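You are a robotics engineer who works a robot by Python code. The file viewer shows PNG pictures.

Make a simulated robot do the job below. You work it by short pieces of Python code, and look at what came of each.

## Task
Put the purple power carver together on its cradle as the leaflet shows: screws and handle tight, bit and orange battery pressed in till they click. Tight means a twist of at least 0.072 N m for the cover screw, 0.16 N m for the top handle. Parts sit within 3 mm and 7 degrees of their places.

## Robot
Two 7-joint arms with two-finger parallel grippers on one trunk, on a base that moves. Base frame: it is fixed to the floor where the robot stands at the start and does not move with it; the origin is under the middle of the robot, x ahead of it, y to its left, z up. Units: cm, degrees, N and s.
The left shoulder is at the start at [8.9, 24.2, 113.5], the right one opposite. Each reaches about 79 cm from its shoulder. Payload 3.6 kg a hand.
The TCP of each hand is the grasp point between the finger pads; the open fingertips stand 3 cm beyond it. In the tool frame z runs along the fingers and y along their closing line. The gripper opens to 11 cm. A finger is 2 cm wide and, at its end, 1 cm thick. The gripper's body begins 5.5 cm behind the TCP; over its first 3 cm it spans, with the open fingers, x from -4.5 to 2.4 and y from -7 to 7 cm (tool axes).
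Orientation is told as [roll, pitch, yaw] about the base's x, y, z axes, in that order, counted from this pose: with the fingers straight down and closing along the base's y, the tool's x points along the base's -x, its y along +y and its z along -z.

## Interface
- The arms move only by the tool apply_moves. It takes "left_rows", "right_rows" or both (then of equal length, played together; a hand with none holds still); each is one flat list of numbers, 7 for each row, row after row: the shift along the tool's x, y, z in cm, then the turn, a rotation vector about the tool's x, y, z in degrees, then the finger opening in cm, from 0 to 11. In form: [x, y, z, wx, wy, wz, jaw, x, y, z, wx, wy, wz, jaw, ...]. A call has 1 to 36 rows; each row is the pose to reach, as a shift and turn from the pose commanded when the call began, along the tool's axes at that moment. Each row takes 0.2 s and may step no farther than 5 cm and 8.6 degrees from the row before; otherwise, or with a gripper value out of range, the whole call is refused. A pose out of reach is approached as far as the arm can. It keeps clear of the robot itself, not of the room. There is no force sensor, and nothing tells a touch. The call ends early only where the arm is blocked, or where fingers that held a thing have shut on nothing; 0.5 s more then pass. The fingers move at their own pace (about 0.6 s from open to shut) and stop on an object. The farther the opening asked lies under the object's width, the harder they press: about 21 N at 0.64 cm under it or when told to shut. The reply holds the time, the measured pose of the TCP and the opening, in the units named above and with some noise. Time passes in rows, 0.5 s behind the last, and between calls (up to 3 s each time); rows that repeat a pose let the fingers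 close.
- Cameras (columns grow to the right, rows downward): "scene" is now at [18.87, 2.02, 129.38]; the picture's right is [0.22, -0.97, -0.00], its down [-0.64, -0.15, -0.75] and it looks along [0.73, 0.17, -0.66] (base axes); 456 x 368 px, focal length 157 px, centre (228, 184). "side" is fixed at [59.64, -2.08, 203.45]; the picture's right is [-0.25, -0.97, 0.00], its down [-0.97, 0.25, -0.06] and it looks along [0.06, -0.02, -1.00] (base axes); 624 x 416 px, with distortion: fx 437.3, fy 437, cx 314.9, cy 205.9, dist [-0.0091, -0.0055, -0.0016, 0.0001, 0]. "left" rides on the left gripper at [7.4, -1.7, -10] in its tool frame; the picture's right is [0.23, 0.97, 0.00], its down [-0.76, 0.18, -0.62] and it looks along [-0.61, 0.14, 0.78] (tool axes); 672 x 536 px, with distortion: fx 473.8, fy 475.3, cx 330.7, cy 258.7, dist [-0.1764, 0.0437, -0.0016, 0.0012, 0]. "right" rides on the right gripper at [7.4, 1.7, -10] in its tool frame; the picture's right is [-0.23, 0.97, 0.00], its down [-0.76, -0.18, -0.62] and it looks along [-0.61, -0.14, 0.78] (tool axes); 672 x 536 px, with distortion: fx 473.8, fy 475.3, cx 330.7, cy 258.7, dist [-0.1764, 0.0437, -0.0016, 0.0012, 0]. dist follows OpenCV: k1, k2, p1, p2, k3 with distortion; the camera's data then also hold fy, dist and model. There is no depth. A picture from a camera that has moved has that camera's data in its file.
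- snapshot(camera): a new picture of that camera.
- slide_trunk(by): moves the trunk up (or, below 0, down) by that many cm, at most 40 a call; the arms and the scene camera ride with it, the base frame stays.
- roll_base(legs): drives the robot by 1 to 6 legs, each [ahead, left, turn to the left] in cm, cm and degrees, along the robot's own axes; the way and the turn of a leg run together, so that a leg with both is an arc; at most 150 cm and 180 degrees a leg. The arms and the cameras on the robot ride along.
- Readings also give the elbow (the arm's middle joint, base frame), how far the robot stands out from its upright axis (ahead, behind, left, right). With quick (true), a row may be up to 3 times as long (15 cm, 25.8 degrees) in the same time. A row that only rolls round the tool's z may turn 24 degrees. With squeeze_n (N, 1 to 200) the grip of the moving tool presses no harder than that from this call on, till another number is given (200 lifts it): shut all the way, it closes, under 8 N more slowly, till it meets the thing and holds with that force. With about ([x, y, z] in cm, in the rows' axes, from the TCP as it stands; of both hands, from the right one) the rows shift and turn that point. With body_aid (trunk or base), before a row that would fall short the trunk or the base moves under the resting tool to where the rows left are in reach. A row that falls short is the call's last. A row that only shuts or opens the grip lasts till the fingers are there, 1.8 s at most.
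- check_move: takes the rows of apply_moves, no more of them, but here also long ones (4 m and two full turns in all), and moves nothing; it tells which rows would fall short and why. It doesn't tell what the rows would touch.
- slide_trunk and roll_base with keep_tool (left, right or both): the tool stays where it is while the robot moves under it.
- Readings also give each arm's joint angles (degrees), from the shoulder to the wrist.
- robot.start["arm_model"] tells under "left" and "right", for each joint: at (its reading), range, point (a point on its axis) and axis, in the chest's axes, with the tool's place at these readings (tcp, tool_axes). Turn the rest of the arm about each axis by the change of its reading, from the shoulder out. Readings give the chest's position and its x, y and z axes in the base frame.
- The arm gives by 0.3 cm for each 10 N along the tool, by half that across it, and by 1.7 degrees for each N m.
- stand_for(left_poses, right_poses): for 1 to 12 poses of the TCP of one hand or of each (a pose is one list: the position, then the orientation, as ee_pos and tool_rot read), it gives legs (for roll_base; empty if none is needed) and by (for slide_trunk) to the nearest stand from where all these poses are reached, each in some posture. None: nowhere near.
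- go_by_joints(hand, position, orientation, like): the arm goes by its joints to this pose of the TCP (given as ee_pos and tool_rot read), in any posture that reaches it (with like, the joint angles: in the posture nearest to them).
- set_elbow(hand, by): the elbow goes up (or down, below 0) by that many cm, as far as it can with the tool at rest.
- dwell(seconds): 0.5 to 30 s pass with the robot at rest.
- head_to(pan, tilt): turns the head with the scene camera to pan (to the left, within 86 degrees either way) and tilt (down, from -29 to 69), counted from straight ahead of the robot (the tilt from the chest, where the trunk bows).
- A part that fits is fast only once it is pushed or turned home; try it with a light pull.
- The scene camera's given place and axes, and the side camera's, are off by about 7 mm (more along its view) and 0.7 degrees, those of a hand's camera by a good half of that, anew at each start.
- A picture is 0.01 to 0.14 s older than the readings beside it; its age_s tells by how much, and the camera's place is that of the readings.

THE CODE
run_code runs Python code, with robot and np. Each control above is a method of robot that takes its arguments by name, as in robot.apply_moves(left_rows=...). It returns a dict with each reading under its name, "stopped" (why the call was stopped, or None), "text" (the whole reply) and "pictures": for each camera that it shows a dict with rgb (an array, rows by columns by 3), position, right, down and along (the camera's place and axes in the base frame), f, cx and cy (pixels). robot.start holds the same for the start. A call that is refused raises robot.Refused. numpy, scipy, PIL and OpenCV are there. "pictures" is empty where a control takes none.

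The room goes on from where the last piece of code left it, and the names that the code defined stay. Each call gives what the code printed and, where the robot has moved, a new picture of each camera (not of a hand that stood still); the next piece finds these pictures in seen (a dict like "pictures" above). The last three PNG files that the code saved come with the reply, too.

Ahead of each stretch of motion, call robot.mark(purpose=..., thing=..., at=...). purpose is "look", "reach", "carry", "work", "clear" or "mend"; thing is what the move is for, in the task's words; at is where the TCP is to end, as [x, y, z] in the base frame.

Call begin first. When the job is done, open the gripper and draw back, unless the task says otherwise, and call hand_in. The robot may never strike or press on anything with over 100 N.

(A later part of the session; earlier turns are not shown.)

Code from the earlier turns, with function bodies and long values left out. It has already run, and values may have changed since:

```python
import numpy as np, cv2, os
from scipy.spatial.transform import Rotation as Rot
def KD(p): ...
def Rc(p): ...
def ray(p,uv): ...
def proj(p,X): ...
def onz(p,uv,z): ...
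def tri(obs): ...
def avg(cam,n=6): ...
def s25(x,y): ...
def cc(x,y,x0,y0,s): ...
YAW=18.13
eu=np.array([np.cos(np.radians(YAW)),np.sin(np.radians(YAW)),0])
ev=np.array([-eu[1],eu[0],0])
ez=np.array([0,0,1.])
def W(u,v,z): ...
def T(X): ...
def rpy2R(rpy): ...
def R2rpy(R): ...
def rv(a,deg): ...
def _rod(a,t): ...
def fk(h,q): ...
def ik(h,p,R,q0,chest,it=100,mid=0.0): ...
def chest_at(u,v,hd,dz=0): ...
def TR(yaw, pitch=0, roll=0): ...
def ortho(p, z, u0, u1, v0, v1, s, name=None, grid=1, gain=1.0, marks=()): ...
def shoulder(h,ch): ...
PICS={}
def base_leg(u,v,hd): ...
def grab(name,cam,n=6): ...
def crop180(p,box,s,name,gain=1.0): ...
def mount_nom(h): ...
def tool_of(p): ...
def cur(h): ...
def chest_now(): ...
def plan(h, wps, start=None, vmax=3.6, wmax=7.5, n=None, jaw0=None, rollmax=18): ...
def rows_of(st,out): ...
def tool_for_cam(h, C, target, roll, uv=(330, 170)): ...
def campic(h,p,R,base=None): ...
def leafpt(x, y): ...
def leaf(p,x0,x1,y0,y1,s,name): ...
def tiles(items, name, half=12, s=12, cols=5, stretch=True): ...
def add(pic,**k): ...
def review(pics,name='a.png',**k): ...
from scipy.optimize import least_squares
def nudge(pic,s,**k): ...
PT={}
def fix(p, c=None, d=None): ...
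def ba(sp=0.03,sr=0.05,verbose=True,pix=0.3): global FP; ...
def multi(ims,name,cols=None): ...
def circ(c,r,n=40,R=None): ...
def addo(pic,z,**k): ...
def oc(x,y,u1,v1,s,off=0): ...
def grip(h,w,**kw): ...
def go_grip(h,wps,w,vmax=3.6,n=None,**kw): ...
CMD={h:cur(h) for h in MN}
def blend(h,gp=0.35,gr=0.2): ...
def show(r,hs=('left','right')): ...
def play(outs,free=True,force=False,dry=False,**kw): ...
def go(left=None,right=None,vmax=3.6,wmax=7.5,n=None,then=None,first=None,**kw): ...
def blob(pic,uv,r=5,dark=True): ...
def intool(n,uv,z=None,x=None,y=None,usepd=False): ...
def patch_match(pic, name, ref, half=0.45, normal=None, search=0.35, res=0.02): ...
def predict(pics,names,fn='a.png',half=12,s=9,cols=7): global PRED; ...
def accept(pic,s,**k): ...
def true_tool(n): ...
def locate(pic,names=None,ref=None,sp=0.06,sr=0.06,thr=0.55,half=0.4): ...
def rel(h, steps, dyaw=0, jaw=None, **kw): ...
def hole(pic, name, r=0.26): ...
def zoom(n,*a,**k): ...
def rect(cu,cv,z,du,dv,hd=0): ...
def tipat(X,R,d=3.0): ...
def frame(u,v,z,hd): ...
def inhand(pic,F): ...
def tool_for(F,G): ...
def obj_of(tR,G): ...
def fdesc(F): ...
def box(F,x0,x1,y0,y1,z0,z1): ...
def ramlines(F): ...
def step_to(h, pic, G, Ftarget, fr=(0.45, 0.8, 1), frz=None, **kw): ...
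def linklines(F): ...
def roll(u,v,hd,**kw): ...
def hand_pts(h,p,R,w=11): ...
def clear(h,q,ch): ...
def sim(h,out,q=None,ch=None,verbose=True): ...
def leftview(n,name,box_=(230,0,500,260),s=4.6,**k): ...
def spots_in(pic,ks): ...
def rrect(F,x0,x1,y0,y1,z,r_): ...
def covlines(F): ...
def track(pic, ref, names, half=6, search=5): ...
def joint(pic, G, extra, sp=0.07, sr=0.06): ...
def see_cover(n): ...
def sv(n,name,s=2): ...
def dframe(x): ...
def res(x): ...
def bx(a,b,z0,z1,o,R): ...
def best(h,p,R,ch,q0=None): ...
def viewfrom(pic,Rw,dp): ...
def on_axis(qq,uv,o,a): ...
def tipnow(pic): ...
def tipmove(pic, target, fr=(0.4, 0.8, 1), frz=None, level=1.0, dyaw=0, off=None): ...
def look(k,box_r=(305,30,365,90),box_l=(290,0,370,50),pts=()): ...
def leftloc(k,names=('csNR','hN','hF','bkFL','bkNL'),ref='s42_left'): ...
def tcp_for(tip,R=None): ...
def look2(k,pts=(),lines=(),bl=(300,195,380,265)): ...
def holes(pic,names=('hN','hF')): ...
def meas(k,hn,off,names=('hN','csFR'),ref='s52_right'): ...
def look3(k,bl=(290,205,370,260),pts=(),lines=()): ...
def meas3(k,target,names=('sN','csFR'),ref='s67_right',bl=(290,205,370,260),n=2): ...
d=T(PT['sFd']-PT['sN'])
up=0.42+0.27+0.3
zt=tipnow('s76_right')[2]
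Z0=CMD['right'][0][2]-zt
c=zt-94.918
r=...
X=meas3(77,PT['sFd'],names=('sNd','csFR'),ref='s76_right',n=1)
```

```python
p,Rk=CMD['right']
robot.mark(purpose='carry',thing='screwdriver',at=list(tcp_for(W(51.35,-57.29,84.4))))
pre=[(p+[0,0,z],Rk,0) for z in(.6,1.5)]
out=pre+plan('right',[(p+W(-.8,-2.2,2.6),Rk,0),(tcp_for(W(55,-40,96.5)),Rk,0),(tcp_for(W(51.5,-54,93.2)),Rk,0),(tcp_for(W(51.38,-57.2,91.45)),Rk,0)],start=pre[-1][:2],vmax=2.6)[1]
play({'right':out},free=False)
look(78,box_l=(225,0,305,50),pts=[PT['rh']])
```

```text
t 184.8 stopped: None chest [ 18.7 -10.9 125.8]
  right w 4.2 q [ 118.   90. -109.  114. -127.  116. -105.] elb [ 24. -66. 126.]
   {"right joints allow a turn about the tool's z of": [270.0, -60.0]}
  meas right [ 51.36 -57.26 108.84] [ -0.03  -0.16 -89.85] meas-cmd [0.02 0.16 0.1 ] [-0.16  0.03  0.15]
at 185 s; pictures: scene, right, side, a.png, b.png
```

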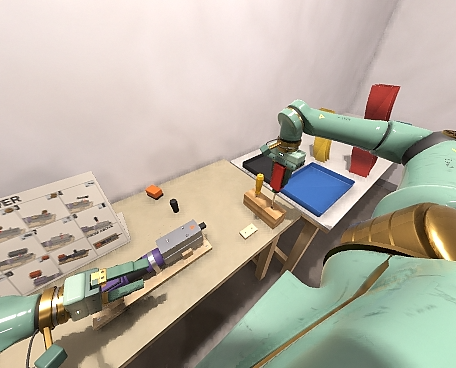

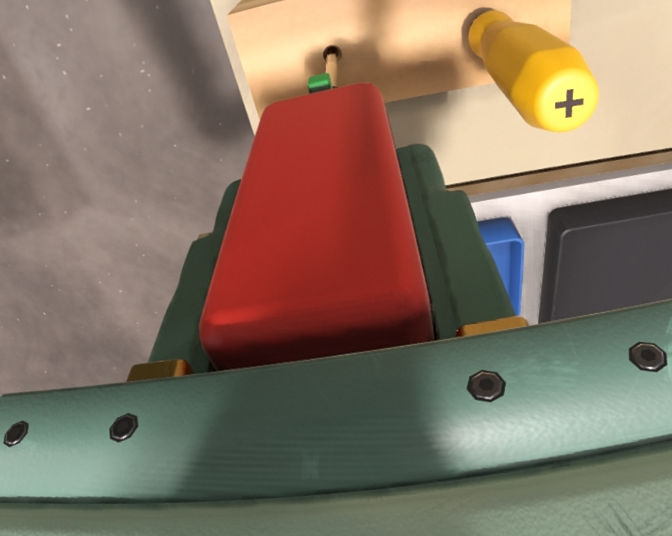

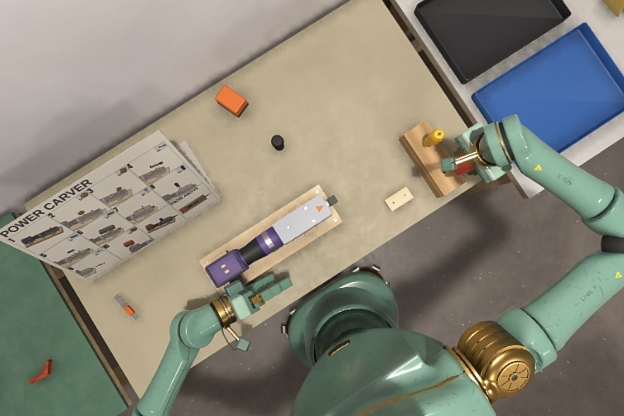

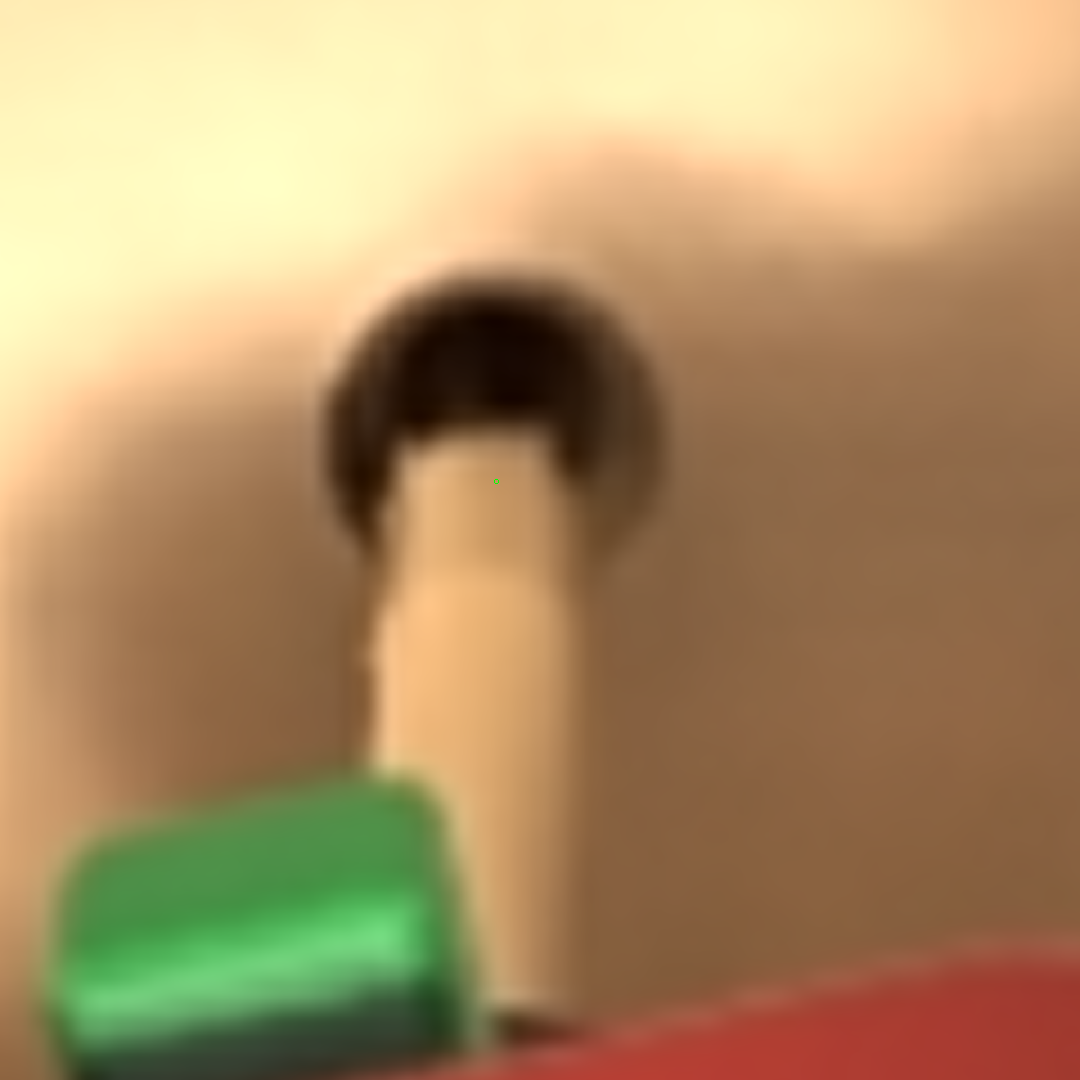

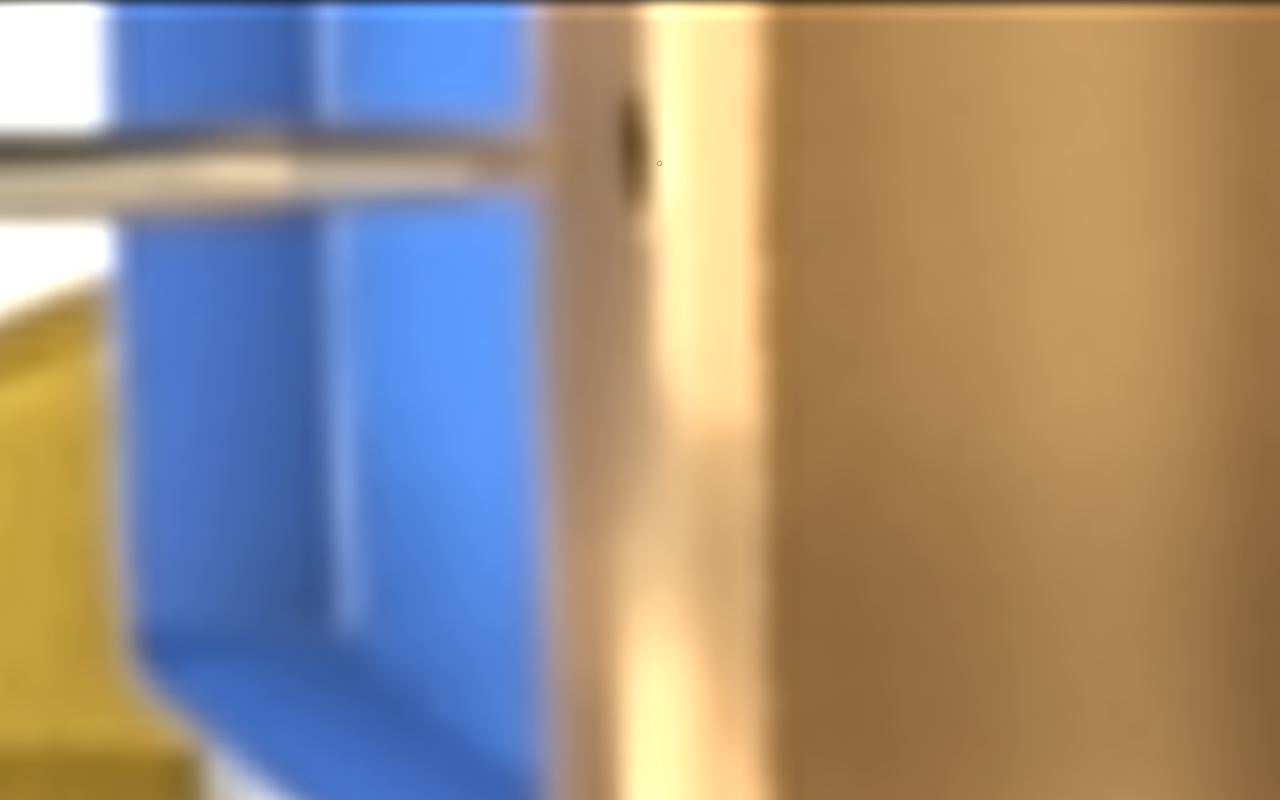

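```python
add('s78_right',rh=cc(493,440,305,30,18)); locate('s78_right'); print(T(tipnow('s78_right')))
tipmove('s78_right',W(51.37,-57.29,84.47),fr=(.8,1,1,1,1,1,1),frz=(.06,.2,.42,.66,.86,.96,1),level=0)
robot.mark(purpose='clear',thing='screwdriver',at=list(W(51.5,-50,103.5)))
rel('right',[(0,0,0)],jaw=6.8)
grab('s79_right','right',2)
multi([zoom('s39_left',(310,220,410,290),7,None,gain=1.5),zoom('s76_right',(545,0,655,70),7,None,gain=1.5)],'a.png',1)
sv('s2_right','b.png',1); sv('s5_right','c.png',1)
```

```text
located s78_right [ 51.347 -57.367 108.88 ] [ -0.03  -0.2  -89.85] res {'rh': 0.1}
[ 51.375 -57.203  91.587]
  tip step [-0.005 -0.087 -7.117] level [ 0.  0. -0.]
t 186.5 stopped: None chest [ 18.6 -10.9 125.6]
  right w 4.2 q [ 110.   90. -113.  113. -124.   98.  -96.] elb [ 24. -66. 125.]
   {"right joints allow a turn about the tool's z of": [260.0, -70.0]}
  meas right [ 51.38 -57.38 101.75] [  0.09  -0.28 -89.85] meas-cmd [0.04 0.13 0.13] [-0.28 -0.09  0.15]
t 187.1 stopped: None chest [ 18.6 -11.  125.6]
  right w 6.81 q [ 110.   90. -113.  113. -124.   98.  -96.] elb [ 24. -66. 125.]
   {"right joints allow a turn about the tool's z of": [260.0, -70.0]}
  meas right [ 51.36 -57.49 101.73] [  0.14  -0.18 -89.81] meas-cmd [0.03 0.02 0.1 ] [-0.18 -0.14  0.19]
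at 187 s; pictures: scene, right, side, a.png, b.png, c.png
```

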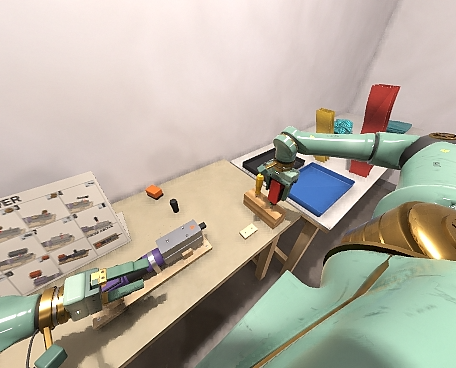

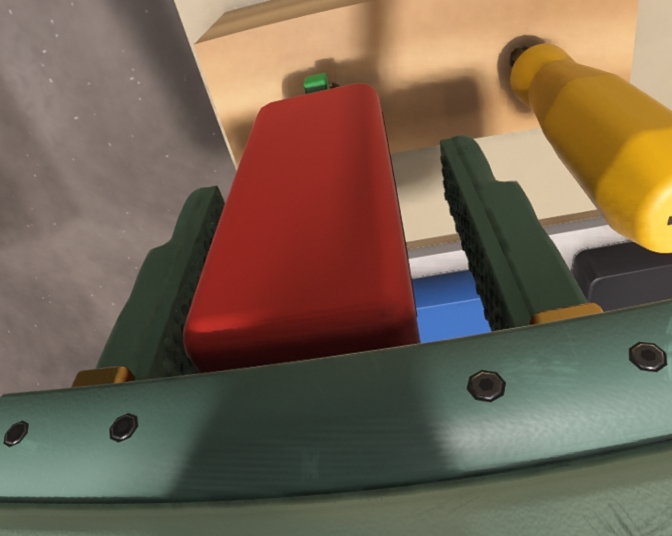

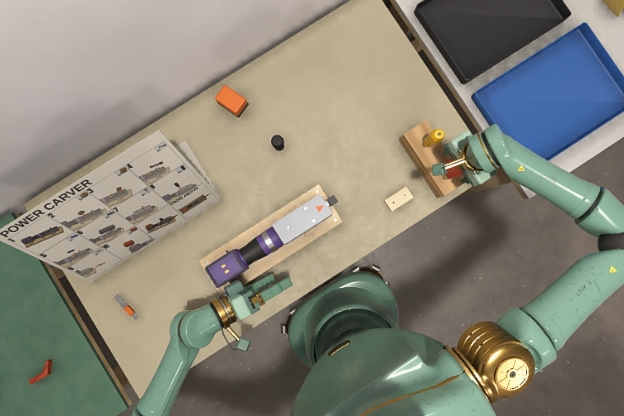

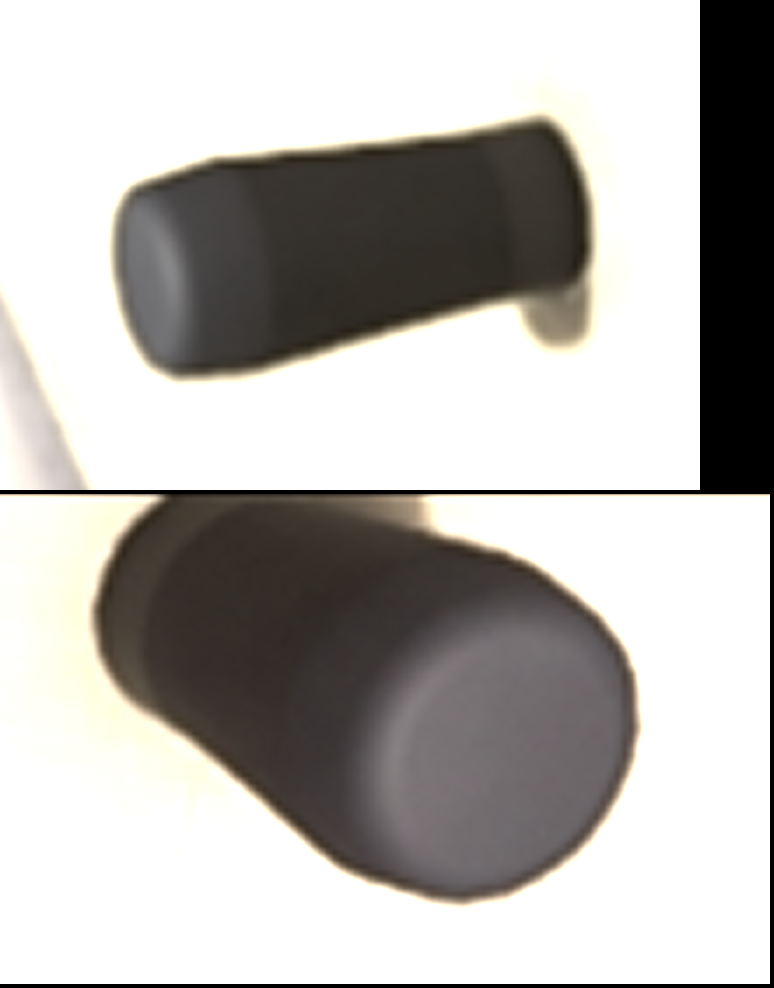

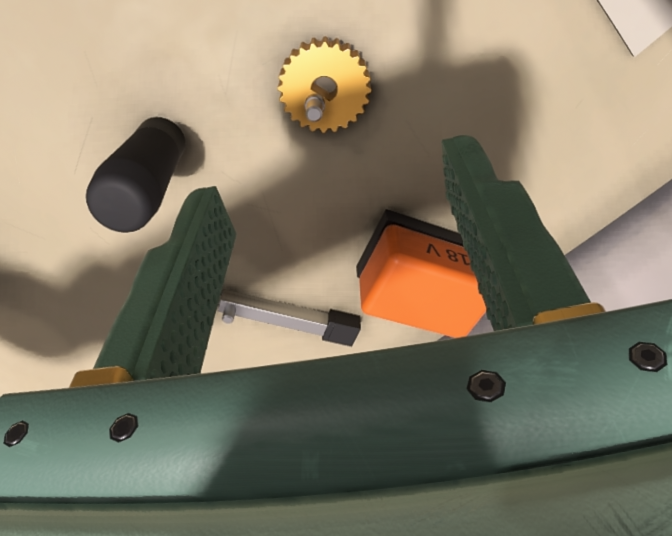

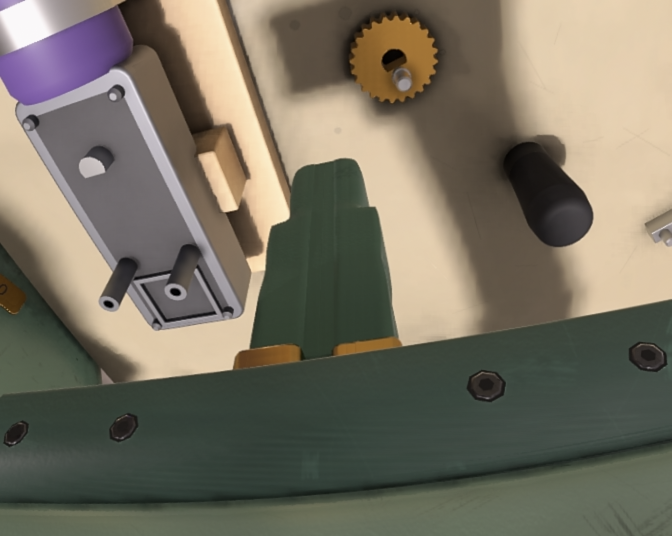

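```python
add('s39_left',hN=cc(667,146,0,0,2),hF=cc(653,244,0,0,2)); track('s39_left','s36_left',['csNR','sp1','sp2','sp3']); locate('s39_left')
X,e=tri([(fix('s39_left'),cc(150,280,310,220,7)),(fix('s76_right'),cc(503,755-494,545,0,7))]); print(T(X),e)
from scipy.ndimage import map_coordinates
def prof(x): return [(0,x[2]),(x[3],x[4]),(x[5],x[6]),(x[7],x[8])]
def sil(qq,o,R,pr):
    # outline polygons, one per piece
    return [cv2.convexHull(np.vstack([proj(qq,circ(o+R[:,2]*a[0],a[1],60,R)),proj(qq,circ(o+R[:,2]*b[0],b[1],60,R))]).astype(np.float32)) for a,b in zip(pr[:-1],pr[1:])]
def sdist(polys,pts): return np.array([max(cv2.pointPolygonTest(pl_,(float(a),float(b)),True) for pl_ in polys) for a,b in pts])
def edgepts(n,polys,thr_hi=150,w=5):
    g=np.asarray(PICS[n]['rgb'],np.float32).mean(2); k=4
    allp=np.vstack([p_[:,0] for p_ in polys]); x0,y0=np.maximum(allp.min(0)-10,2).astype(int); x1,y1=np.minimum(allp.max(0)+10,[670,534]).astype(int)
    sub=cv2.resize(g[y0:y1,x0:x1],None,fx=k,fy=k,interpolation=cv2.INTER_CUBIC); hi=cv2.dilate(sub,np.ones((6*k,6*k))); lo=cv2.erode(sub,np.ones((6*k,6*k)))
    m=(sub<0.62*np.percentile(sub,85)).astype(np.uint8); cs=cv2.findContours(m,cv2.RETR_EXTERNAL,cv2.CHAIN_APPROX_NONE)[0]; c=max(cs,key=len)[::8,0]
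    ok=(hi[c[:,1],c[:,0]]>thr_hi)&(lo[c[:,1],c[:,0]]<70); P=(c[ok]+.5)/k-.5+[x0,y0]
    return P[abs(sdist(polys,P))<w]
x0=np.array([T(X)[0],T(X)[1],1.4,1.1,1.27,6.2,1.62,X[2]-84.03,1.4]); I3=np.eye(3)
ns=['s39_left','s76_right','s2_right','s5_right']
EP={n:edgepts(n,sil(fix(n),W(x0[0],x0[1],84.03),I3,prof(x0))) for n in ns}; print({n:len(v) for n,v in EP.items()})
def res(x): return np.concatenate([sdist(sil(fix(n),W(x[0],x[1],84.03),I3,prof(x)),EP[n]+x[9+2*i:11+2*i]) for i,n in enumerate(ns)]+[x[9:]*1.0])
s=least_squares(res,np.r_[x0,np.zeros(8)+.01],diff_step=None,loss='soft_l1',f_scale=.5,jac=lambda x:np.array([(res(x+d)-res(x-d))/.02 for d in np.eye(17)*.01]).T); xh=s.x; print(xh.round(2),np.std(s.fun))
HP=prof(xh); Hpos=W(xh[0],xh[1],84.03)
multi([zoom(n,b,6,None,gain=1.4,lines=[(circ(Hpos+[0,0,z],r_),1) for z,r_ in HP]) for n,b in [('s39_left',(310,220,410,290)),('s76_right',(545,0,645,70)),('s2_right',(80,110,200,240)),('s5_right',(490,130,610,260))]],'a.png',2)
multi([zoom('s55_right',(165,0,235,55),10,None,gain=1.4),zoom('s77_left',(350,238,396,276),15,None)],'b.png',2)
```

```text
located s39_left [ 53.878  -3.787 102.193] [-68.06  -8.84   5.71] res {'hN': 0.2, 'hF': 0.2, 'csNR': 0.1, 'sp1': 0.2, 'sp2': 0.2, 'sp3': 0.2}
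[ 81.589 -25.435  90.771] [array([0. , 0.5]), array([-0.5,  0.6])]
{'s39_left': 84, 's76_right': 78, 's2_right': 123, 's5_right': 48}
[ 81.53 -25.35   1.37   1.73   1.39   5.57   1.67   6.76   1.49   0.16   0.25  -0.05   0.13  -0.34  -0.08   0.06  -0.42] 0.46397279184816437
at 187 s; pictures: a.png, b.png
```

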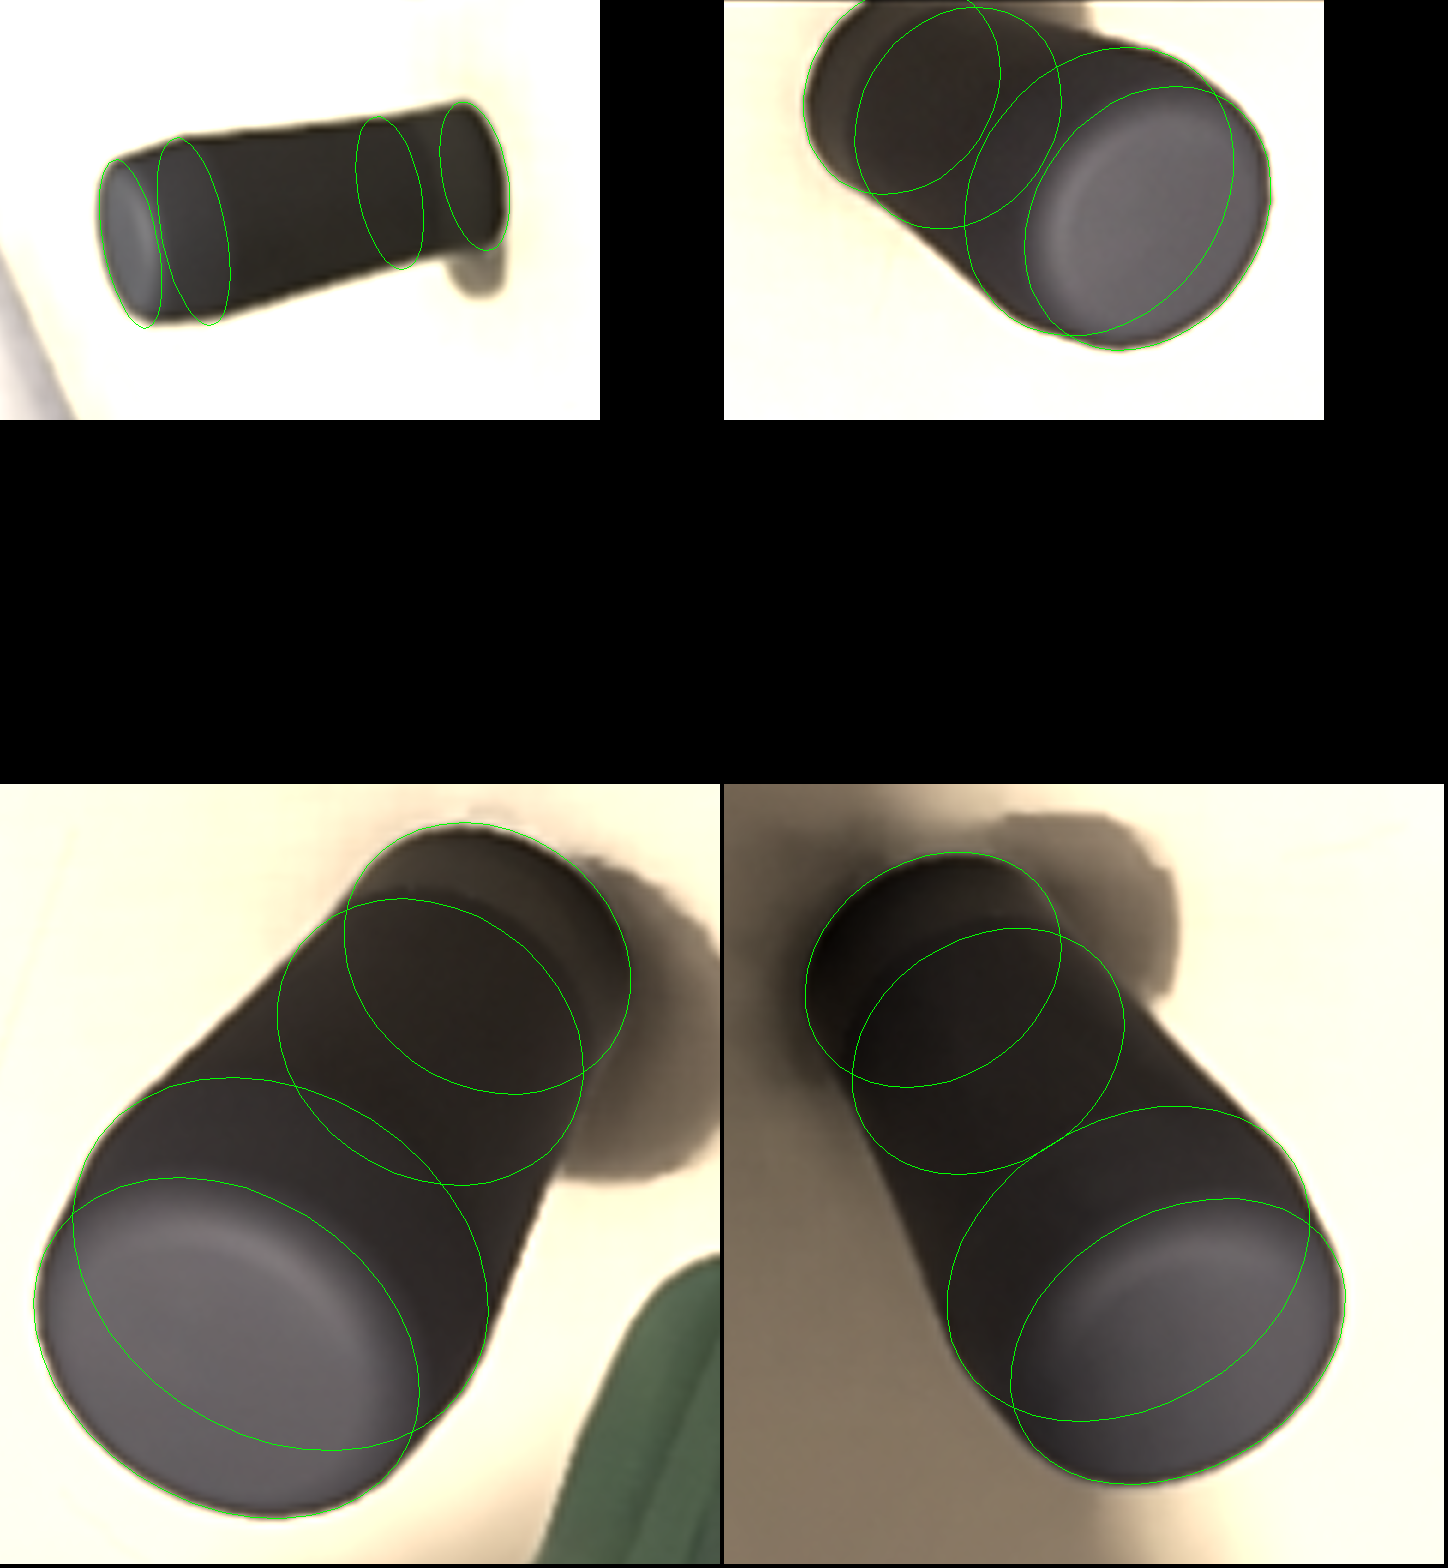

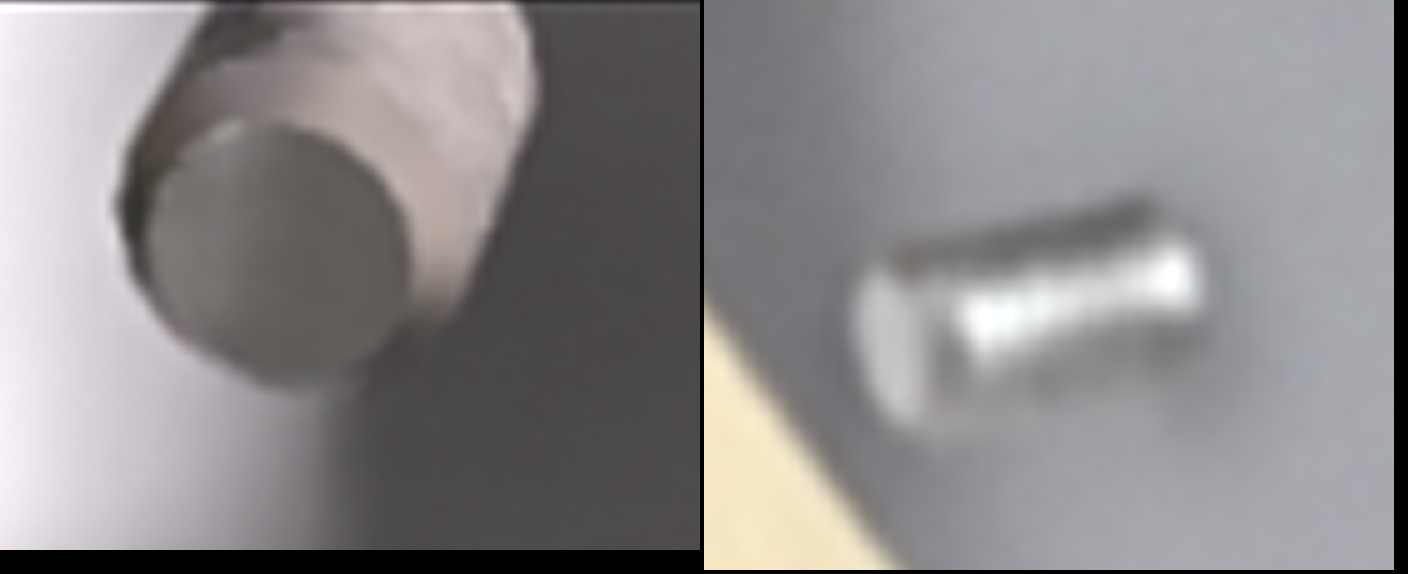

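```python
X,e=tri([(fix('s55_right'),cc(281,253,165,0,10)),(fix('s77_left'),cc(893-704,346,350,238,15))]); print('stud top',T(X),e); PT['stud']=X
add('s55_right',stud=cc(281,253,165,0,10)); add('s77_left',stud=cc(893-704,346,350,238,15))
p0=CMD['right'][0]; Rh=TR(-45)
wayR=[(p0+W(-.1,2.5,1.0),TR(-90),6.8),(W(51.5,-50,103.3),TR(-90),6.8),(W(62,-38.5,102),TR(-70),6.4),(W(76.53,-25.41,96.0),Rh,6.0)]
pl,Rl=CMD['left']; wayL=[(pl+W(-0.8,3,0),Rl,10.8)]
go(right=wayR,left=wayL,vmax=3.2,dry=True)
c0=chest_now(); ch=(c0[0]+W(5,0.06,0),c0[1])
print(best('right',W(81.53,-25.35,89.8),Rh,ch))
for yw in (45,0,-120): print(yw,best('right',PT['stud']+[0,0,5],TR(yw),ch))
print(best('left',wayL[0][0],Rl,ch))
```

```text
stud top [ 60.725 -16.015  96.08 ] [array([ 0.3, -0.8]), array([-0.2, -0.3])]
16 rows; left hand would fall short: row 11, 12 (row 11: joint 7 at its end (1 is at the shoulder); short by 0.4 cm and 1.0 degrees; another posture of the arm reaches the last pose; with body_aid the robot looks for a place from which the rows are in reach)
  sim left [  31.   48.  -43.  119.  -90.   63. -170.] err 2.17 elbow [ 32.  35. 106.] min elbow z 106 clear {'red': 60.3, 'yellow': 62.0}
  sim right [  91.   12. -108.   46. -105.   88. -127.] err 0.01 elbow [ 52. -38. 122.] min elbow z 122 clear {'red': 6.6, 'yellow': 12.2}
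(array([  83.,    7., -106.,   35., -106.,   83., -130.]), np.float64(0.0), array([ 56., -36., 118.]), 30)
45 (array([ 108.,   19., -115.,  108., -106.,   79., -162.]), np.float64(0.0), array([ 56., -42., 131.]), 10)
0 (array([ 104.,   20., -109.,  108., -112.,   85., -119.]), np.float64(0.0), array([ 56., -43., 129.]), 36)
-120 (array([  99.,   22., -104.,  108., -118.,   92.,   -1.]), np.float64(0.0), array([ 56., -44., 127.]), 36)
(array([  28.,   55.,  -47.,  129.,  -88.,   53., -170.]), np.float64(0.53), array([ 35.,  38., 108.]), 2)
at 187 s; pictures: scene, side
```

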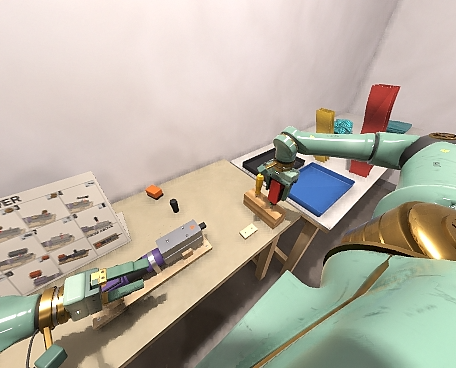

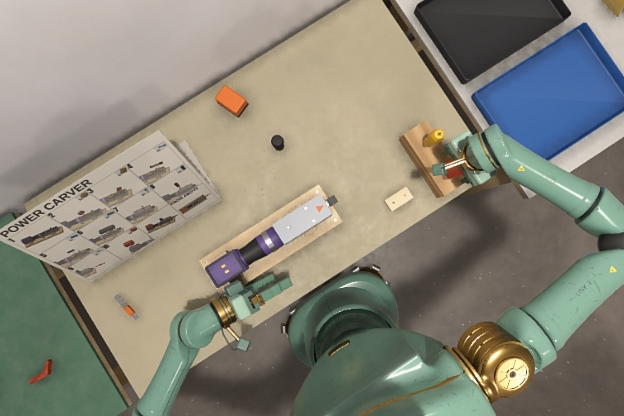

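```python
Rl3=Rl@rv([0,0,1],-16); wayL=[(pl+W(-1.5,3.5,1.5),Rl3,10.8)]
print(hand_pts('left',wayL[0][0]+W(5,0,0),Rl3).round(1))
robot.mark(purpose='reach',thing='top handle',at=list(W(81.53,-25.35,89.8)))
go(right=wayR,left=wayL,vmax=3.2)
r=robot.roll_base(legs=[[5,0,0]]); show(r); print(T(list(r['robot x, y, heading'][:2])+[0]).round(1),r['robot x, y, heading'][2]-YAW)
for h in CMD:
    CMD[h]=(CMD[h][0]+W(5,0.06,0),CMD[h][1]); blend(h,.8,.6)
grab('s80_right','right'); grab('s80_left','left')
zoom('s80_right',(180,0,480,300),3.6,'a.png',gain=1.4,lines=[(circ(Hpos+[0,0,z],r_),1) for z,r_ in HP],pts=[PT[k] for k in('sp1','sp2','sp3')])
```

```text
[[ 60.6  -0.2 112.2]
 [ 60.9   4.  113.9]
 [ 59.9   2.7 105.3]
 [ 60.3   6.8 106.9]
 [ 59.3   5.5  98.3]
 [ 59.6   9.6 100. ]
 [ 53.7   0.1 112.9]
 [ 54.1   4.3 114.6]
 [ 53.1   2.9 106. ]
 [ 53.4   7.1 107.7]
 [ 52.4   5.8  99.1]
 [ 52.8   9.9 100.8]
 [ 56.3  -7.5 108.5]
 [ 55.2  -2.6  96.5]
 [ 54.4  -7.4 108.7]
 [ 53.3  -2.5  96.7]
 [ 46.6   6.6 110.5]
 [ 48.4   5.3 109.2]]
t 191.4 stopped: None chest [ 18.6 -11.  125.6]
  left w 10.77 q [  45.   57.  -60.  122.  -76.   50. -160.] elb [ 34.  38. 112.]
  right w 6.22 q [  92.   12. -110.   47. -103.   87. -127.] elb [ 52. -39. 123.]
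   {"left joints allow a turn about the tool's z of": [10.0, -360.0], "right joints allow a turn about the tool's z of": [300.0, -40.0]}
  meas left [ 50.04  -2.15 103.65] [-68.26   6.05  -2.38] meas-cmd [ 0.    0.1  -0.07] [-0.1  -0.1  -0.04]
  meas right [ 76.39 -25.39  96.  ] [ -0.11  -0.01 -44.77] meas-cmd [-0.14  0.02  0.  ] [-0.08  0.07  0.23]
t 192.6 stopped: None chest [ 24.1 -10.9 125.7]
  left w 10.77 q [  45.   57.  -60.  122.  -76.   51. -160.] elb [ 39.  38. 112.]
  right w 6.22 q [  92.   12. -110.   47. -103.   87. -127.] elb [ 57. -39. 123.]
[ 20.6 -10.9   0. ] 0.370000000000001
  meas left [ 55.29  -2.21 103.76] [-68.32   6.1   -2.32] meas-cmd [ 0.25 -0.05  0.07] [-0.14 -0.03  0.04]
  meas right [ 81.74 -25.39  96.03] [ -0.22   0.04 -44.71] meas-cmd [ 0.25 -0.05  0.03] [-0.11  0.17  0.25]
at 193 s; pictures: scene, right, left, side, a.png
```

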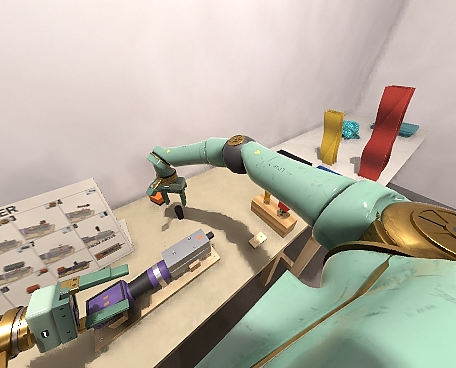

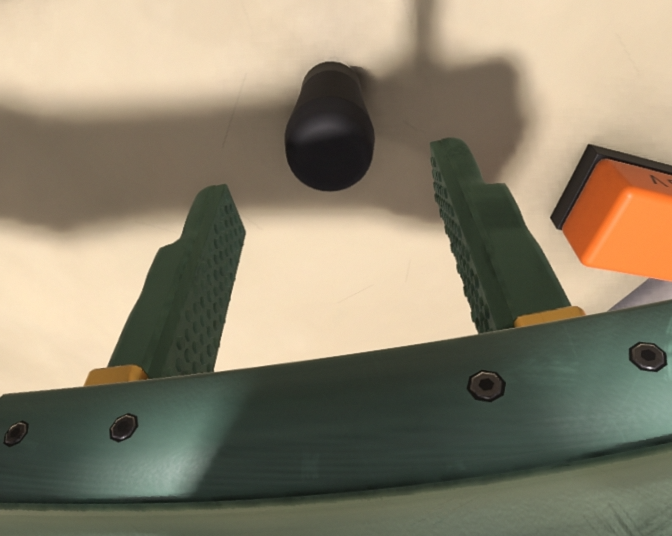

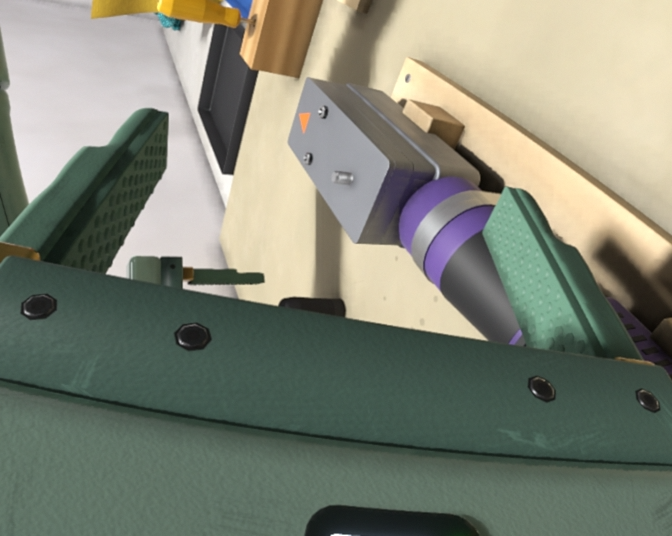

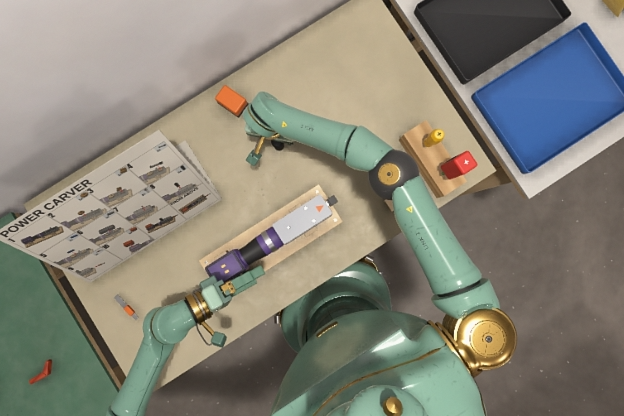

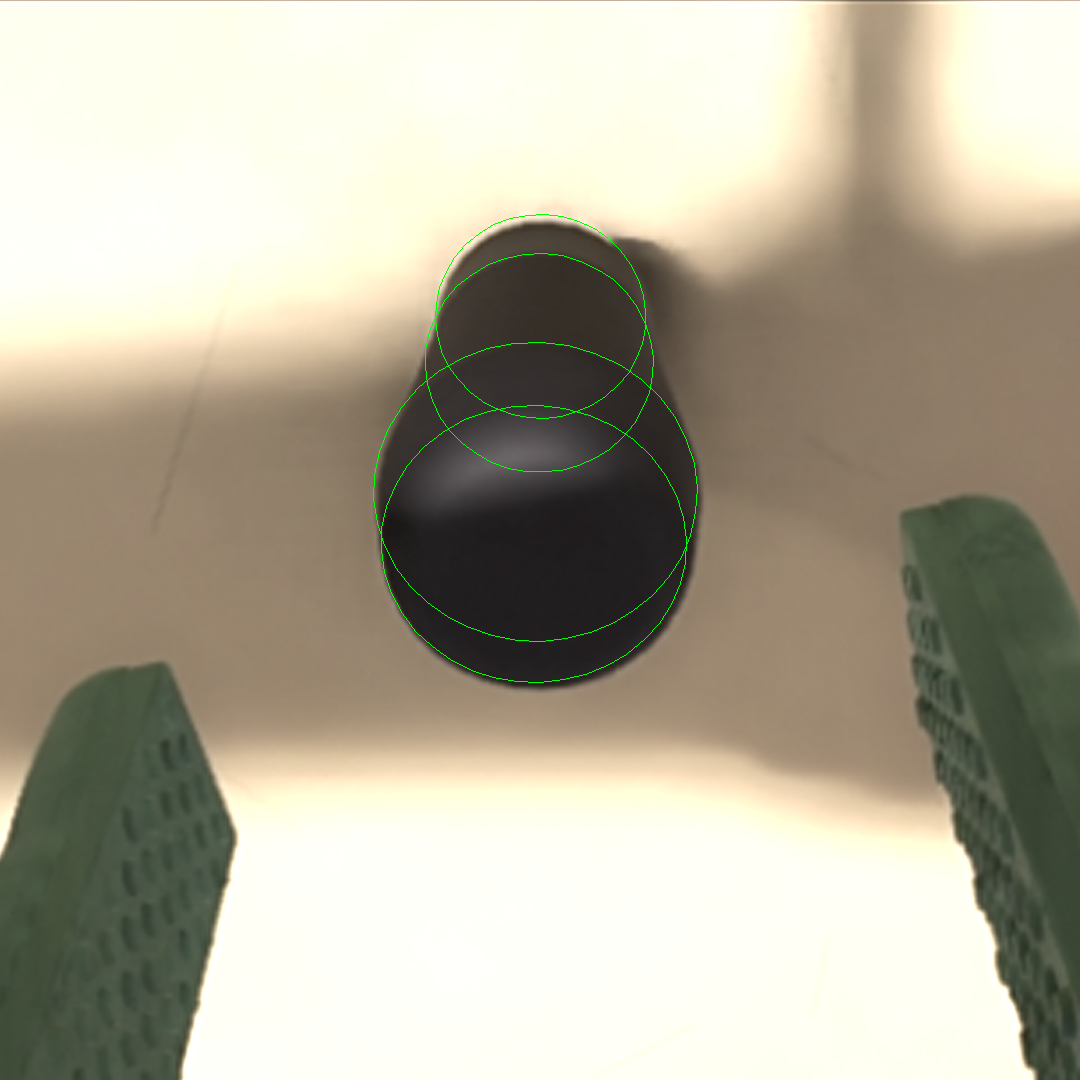

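```python
def hfit(n,o0,R=None,thr_hi=110,w=5,free=(0,1)):
    R=I3 if R is None else R; qq=fix(n); g=np.asarray(PICS[n]['rgb'],np.float32).mean(2)
    polys=sil(qq,o0,R,HP); allp=np.vstack([p_[:,0] for p_ in polys]); allp=np.vstack([allp]+[(p_[:,0]*a+np.roll(p_[:,0],1,0)*(1-a)) for p_ in polys for a in(.25,.5,.75)])
    P=allp[sdist(polys,allp)<0.05]; E=[]
    for c in P:
        nx=-np.array([sdist(polys,[c+[.5,0]])[0]-sdist(polys,[c-[.5,0]])[0],sdist(polys,[c+[0,.5]])[0]-sdist(polys,[c-[0,.5]])[0]]); nx/=np.linalg.norm(nx)+1e-9
        ss=np.arange(-w-2,w+2.01,.25); v=map_coordinates(g,[c[1]+ss*nx[1],c[0]+ss*nx[0]],order=1,mode='nearest'); dv=v[8:]-v[:-8]; j=dv.argmax()
        if dv[j]>40 and 0<j<len(dv)-1 and v[j+8]>thr_hi*.7 and v[:j+1].min()<70: E.append(c+nx*ss[j+4])
    E=np.array(E); B=np.array([eu,ev,ez])[list(free)]
    f=lambda x:sdist(sil(qq,o0+x@B,R,HP),E)
    s=least_squares(f,np.zeros(len(free)),loss='soft_l1',f_scale=.5,jac=lambda x:np.array([(f(x+d)-f(x-d))/.02 for d in np.eye(len(free))*.01]).T)
    print('  hfit',len(E),'rms',np.sqrt(np.mean(s.fun**2)).round(2),'mean',s.fun.mean().round(2)); return o0+s.x@B
o=hfit('s80_right',Hpos); t,R=true_tool('s80_right'); d=o+[0,0,5.9]-t; print(T(o),T(d))
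p,Rk=CMD['right']; Rn=Rot.from_rotvec(np.cross(R[:,2],-ez)*.7).as_matrix()@Rk
play({'right':[(p+d*[a,a,b],Rn,j) for a,b,j in[(.6,.12,5.8),(1,.38,5.2),(1,.68,4.8),(1,.9,4.6),(1,1,4.6)]]},free=False)
grab('s81_right','right'); o=hfit('s81_right',Hpos); t,R=true_tool('s81_right'); print(R.T@(o-t),R.T@(o+[0,0,5.6]-t))
zoom('s81_right',(180,50,480,350),3.6,'a.png',gain=1.4,lines=[(circ(o+[0,0,z],r_),1) for z,r_ in HP])
```

```text
hfit 235 rms 0.78 mean -0.23
[ 81.606 -25.402  84.03 ] [-0.129 -0.013 -6.101]
t 194.2 stopped: None chest [ 23.8 -10.7 125.7]
  right w 4.47 q [  85.    9. -109.   38. -103.   82. -128.] elb [ 56. -37. 119.]
   {"right joints allow a turn about the tool's z of": [300.0, -40.0]}
  meas right [ 81.35 -25.48  89.93] [  0.12   0.26 -44.76] meas-cmd [-0.21 -0.08  0.01] [0.26 0.12 0.05]
  hfit 211 rms 0.48 mean 0.31
[-0.064  0.137  5.903] [-0.038  0.148  0.303]
at 194 s; pictures: scene, right, side, a.png
```

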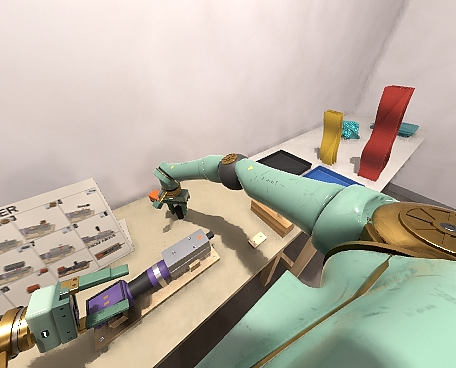

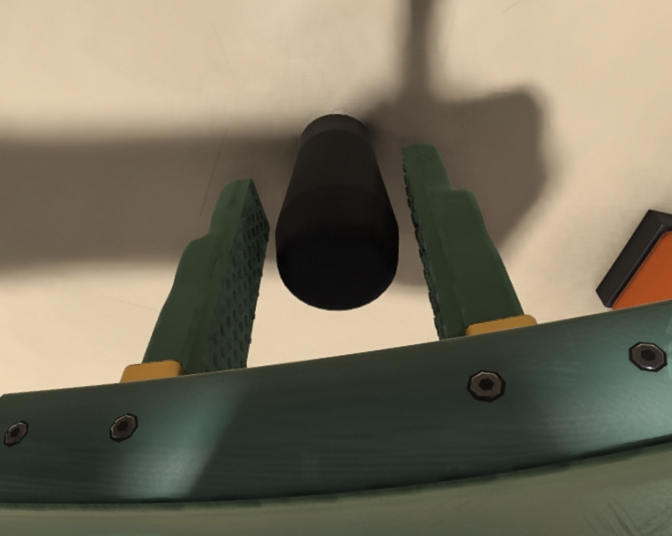

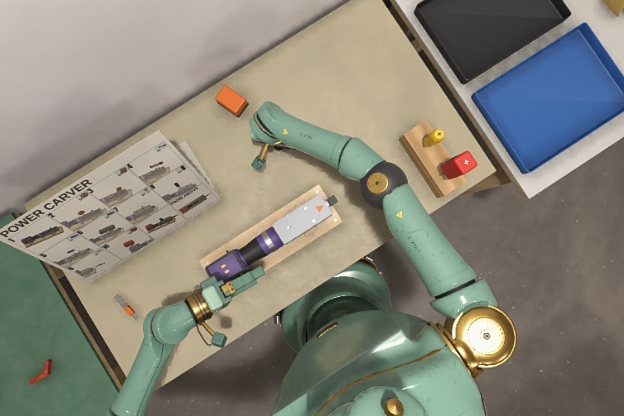

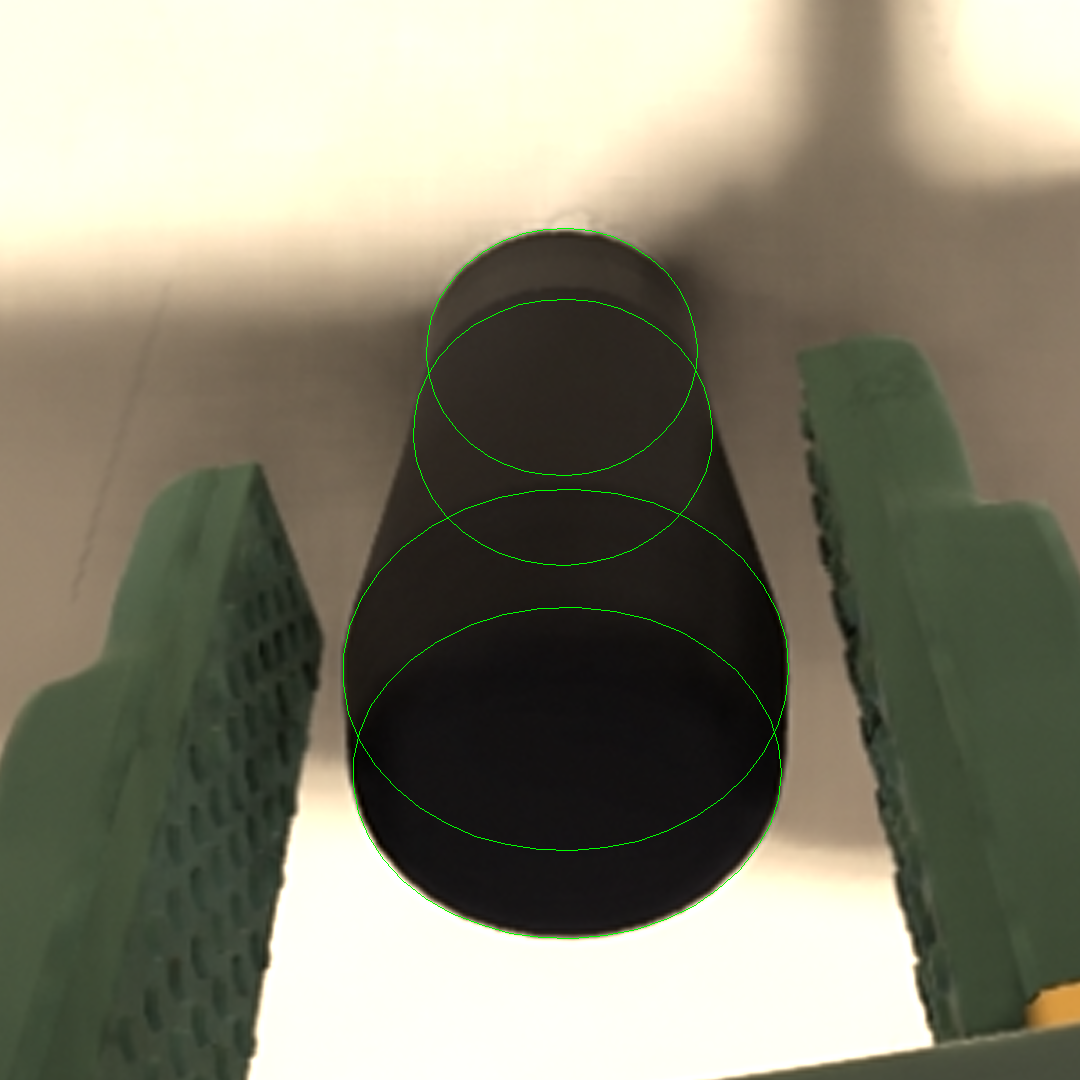

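```python
p,Rk=CMD['right']; dd=Rk@[-0.03,0.08,0]
play({'right':[(p+dd,Rk,4.6),(p+dd,Rk,0)]},free=False)
grab('s82_right','right'); o=hfit('s82_right',Hpos); t,R=true_tool('s82_right'); print(R.T@(o-t),R.T@(o+[0,0,5.6]-t))
zoom('s82_right',(180,50,480,350),3.6,'a.png',gain=1.4,lines=[(circ(o+[0,0,z],r_),1) for z,r_ in HP])
```

```text
t 195.5 stopped: None chest [ 23.8 -10.7 125.7]
  right w 3.25 q [  85.    8. -109.   38. -103.   82. -128.] elb [ 56. -37. 119.]
   {"right joints allow a turn about the tool's z of": [300.0, -40.0]}
  meas right [ 81.43 -25.44  89.99] [  0.12  -0.05 -44.74] meas-cmd [-0.2  -0.09  0.07] [ 0.04 -0.11  0.07]
  hfit 166 rms 0.35 mean 0.05
[-0.05   0.007  5.963] [-0.056  0.019  0.364]
at 195 s; pictures: scene, right, side, a.png
```

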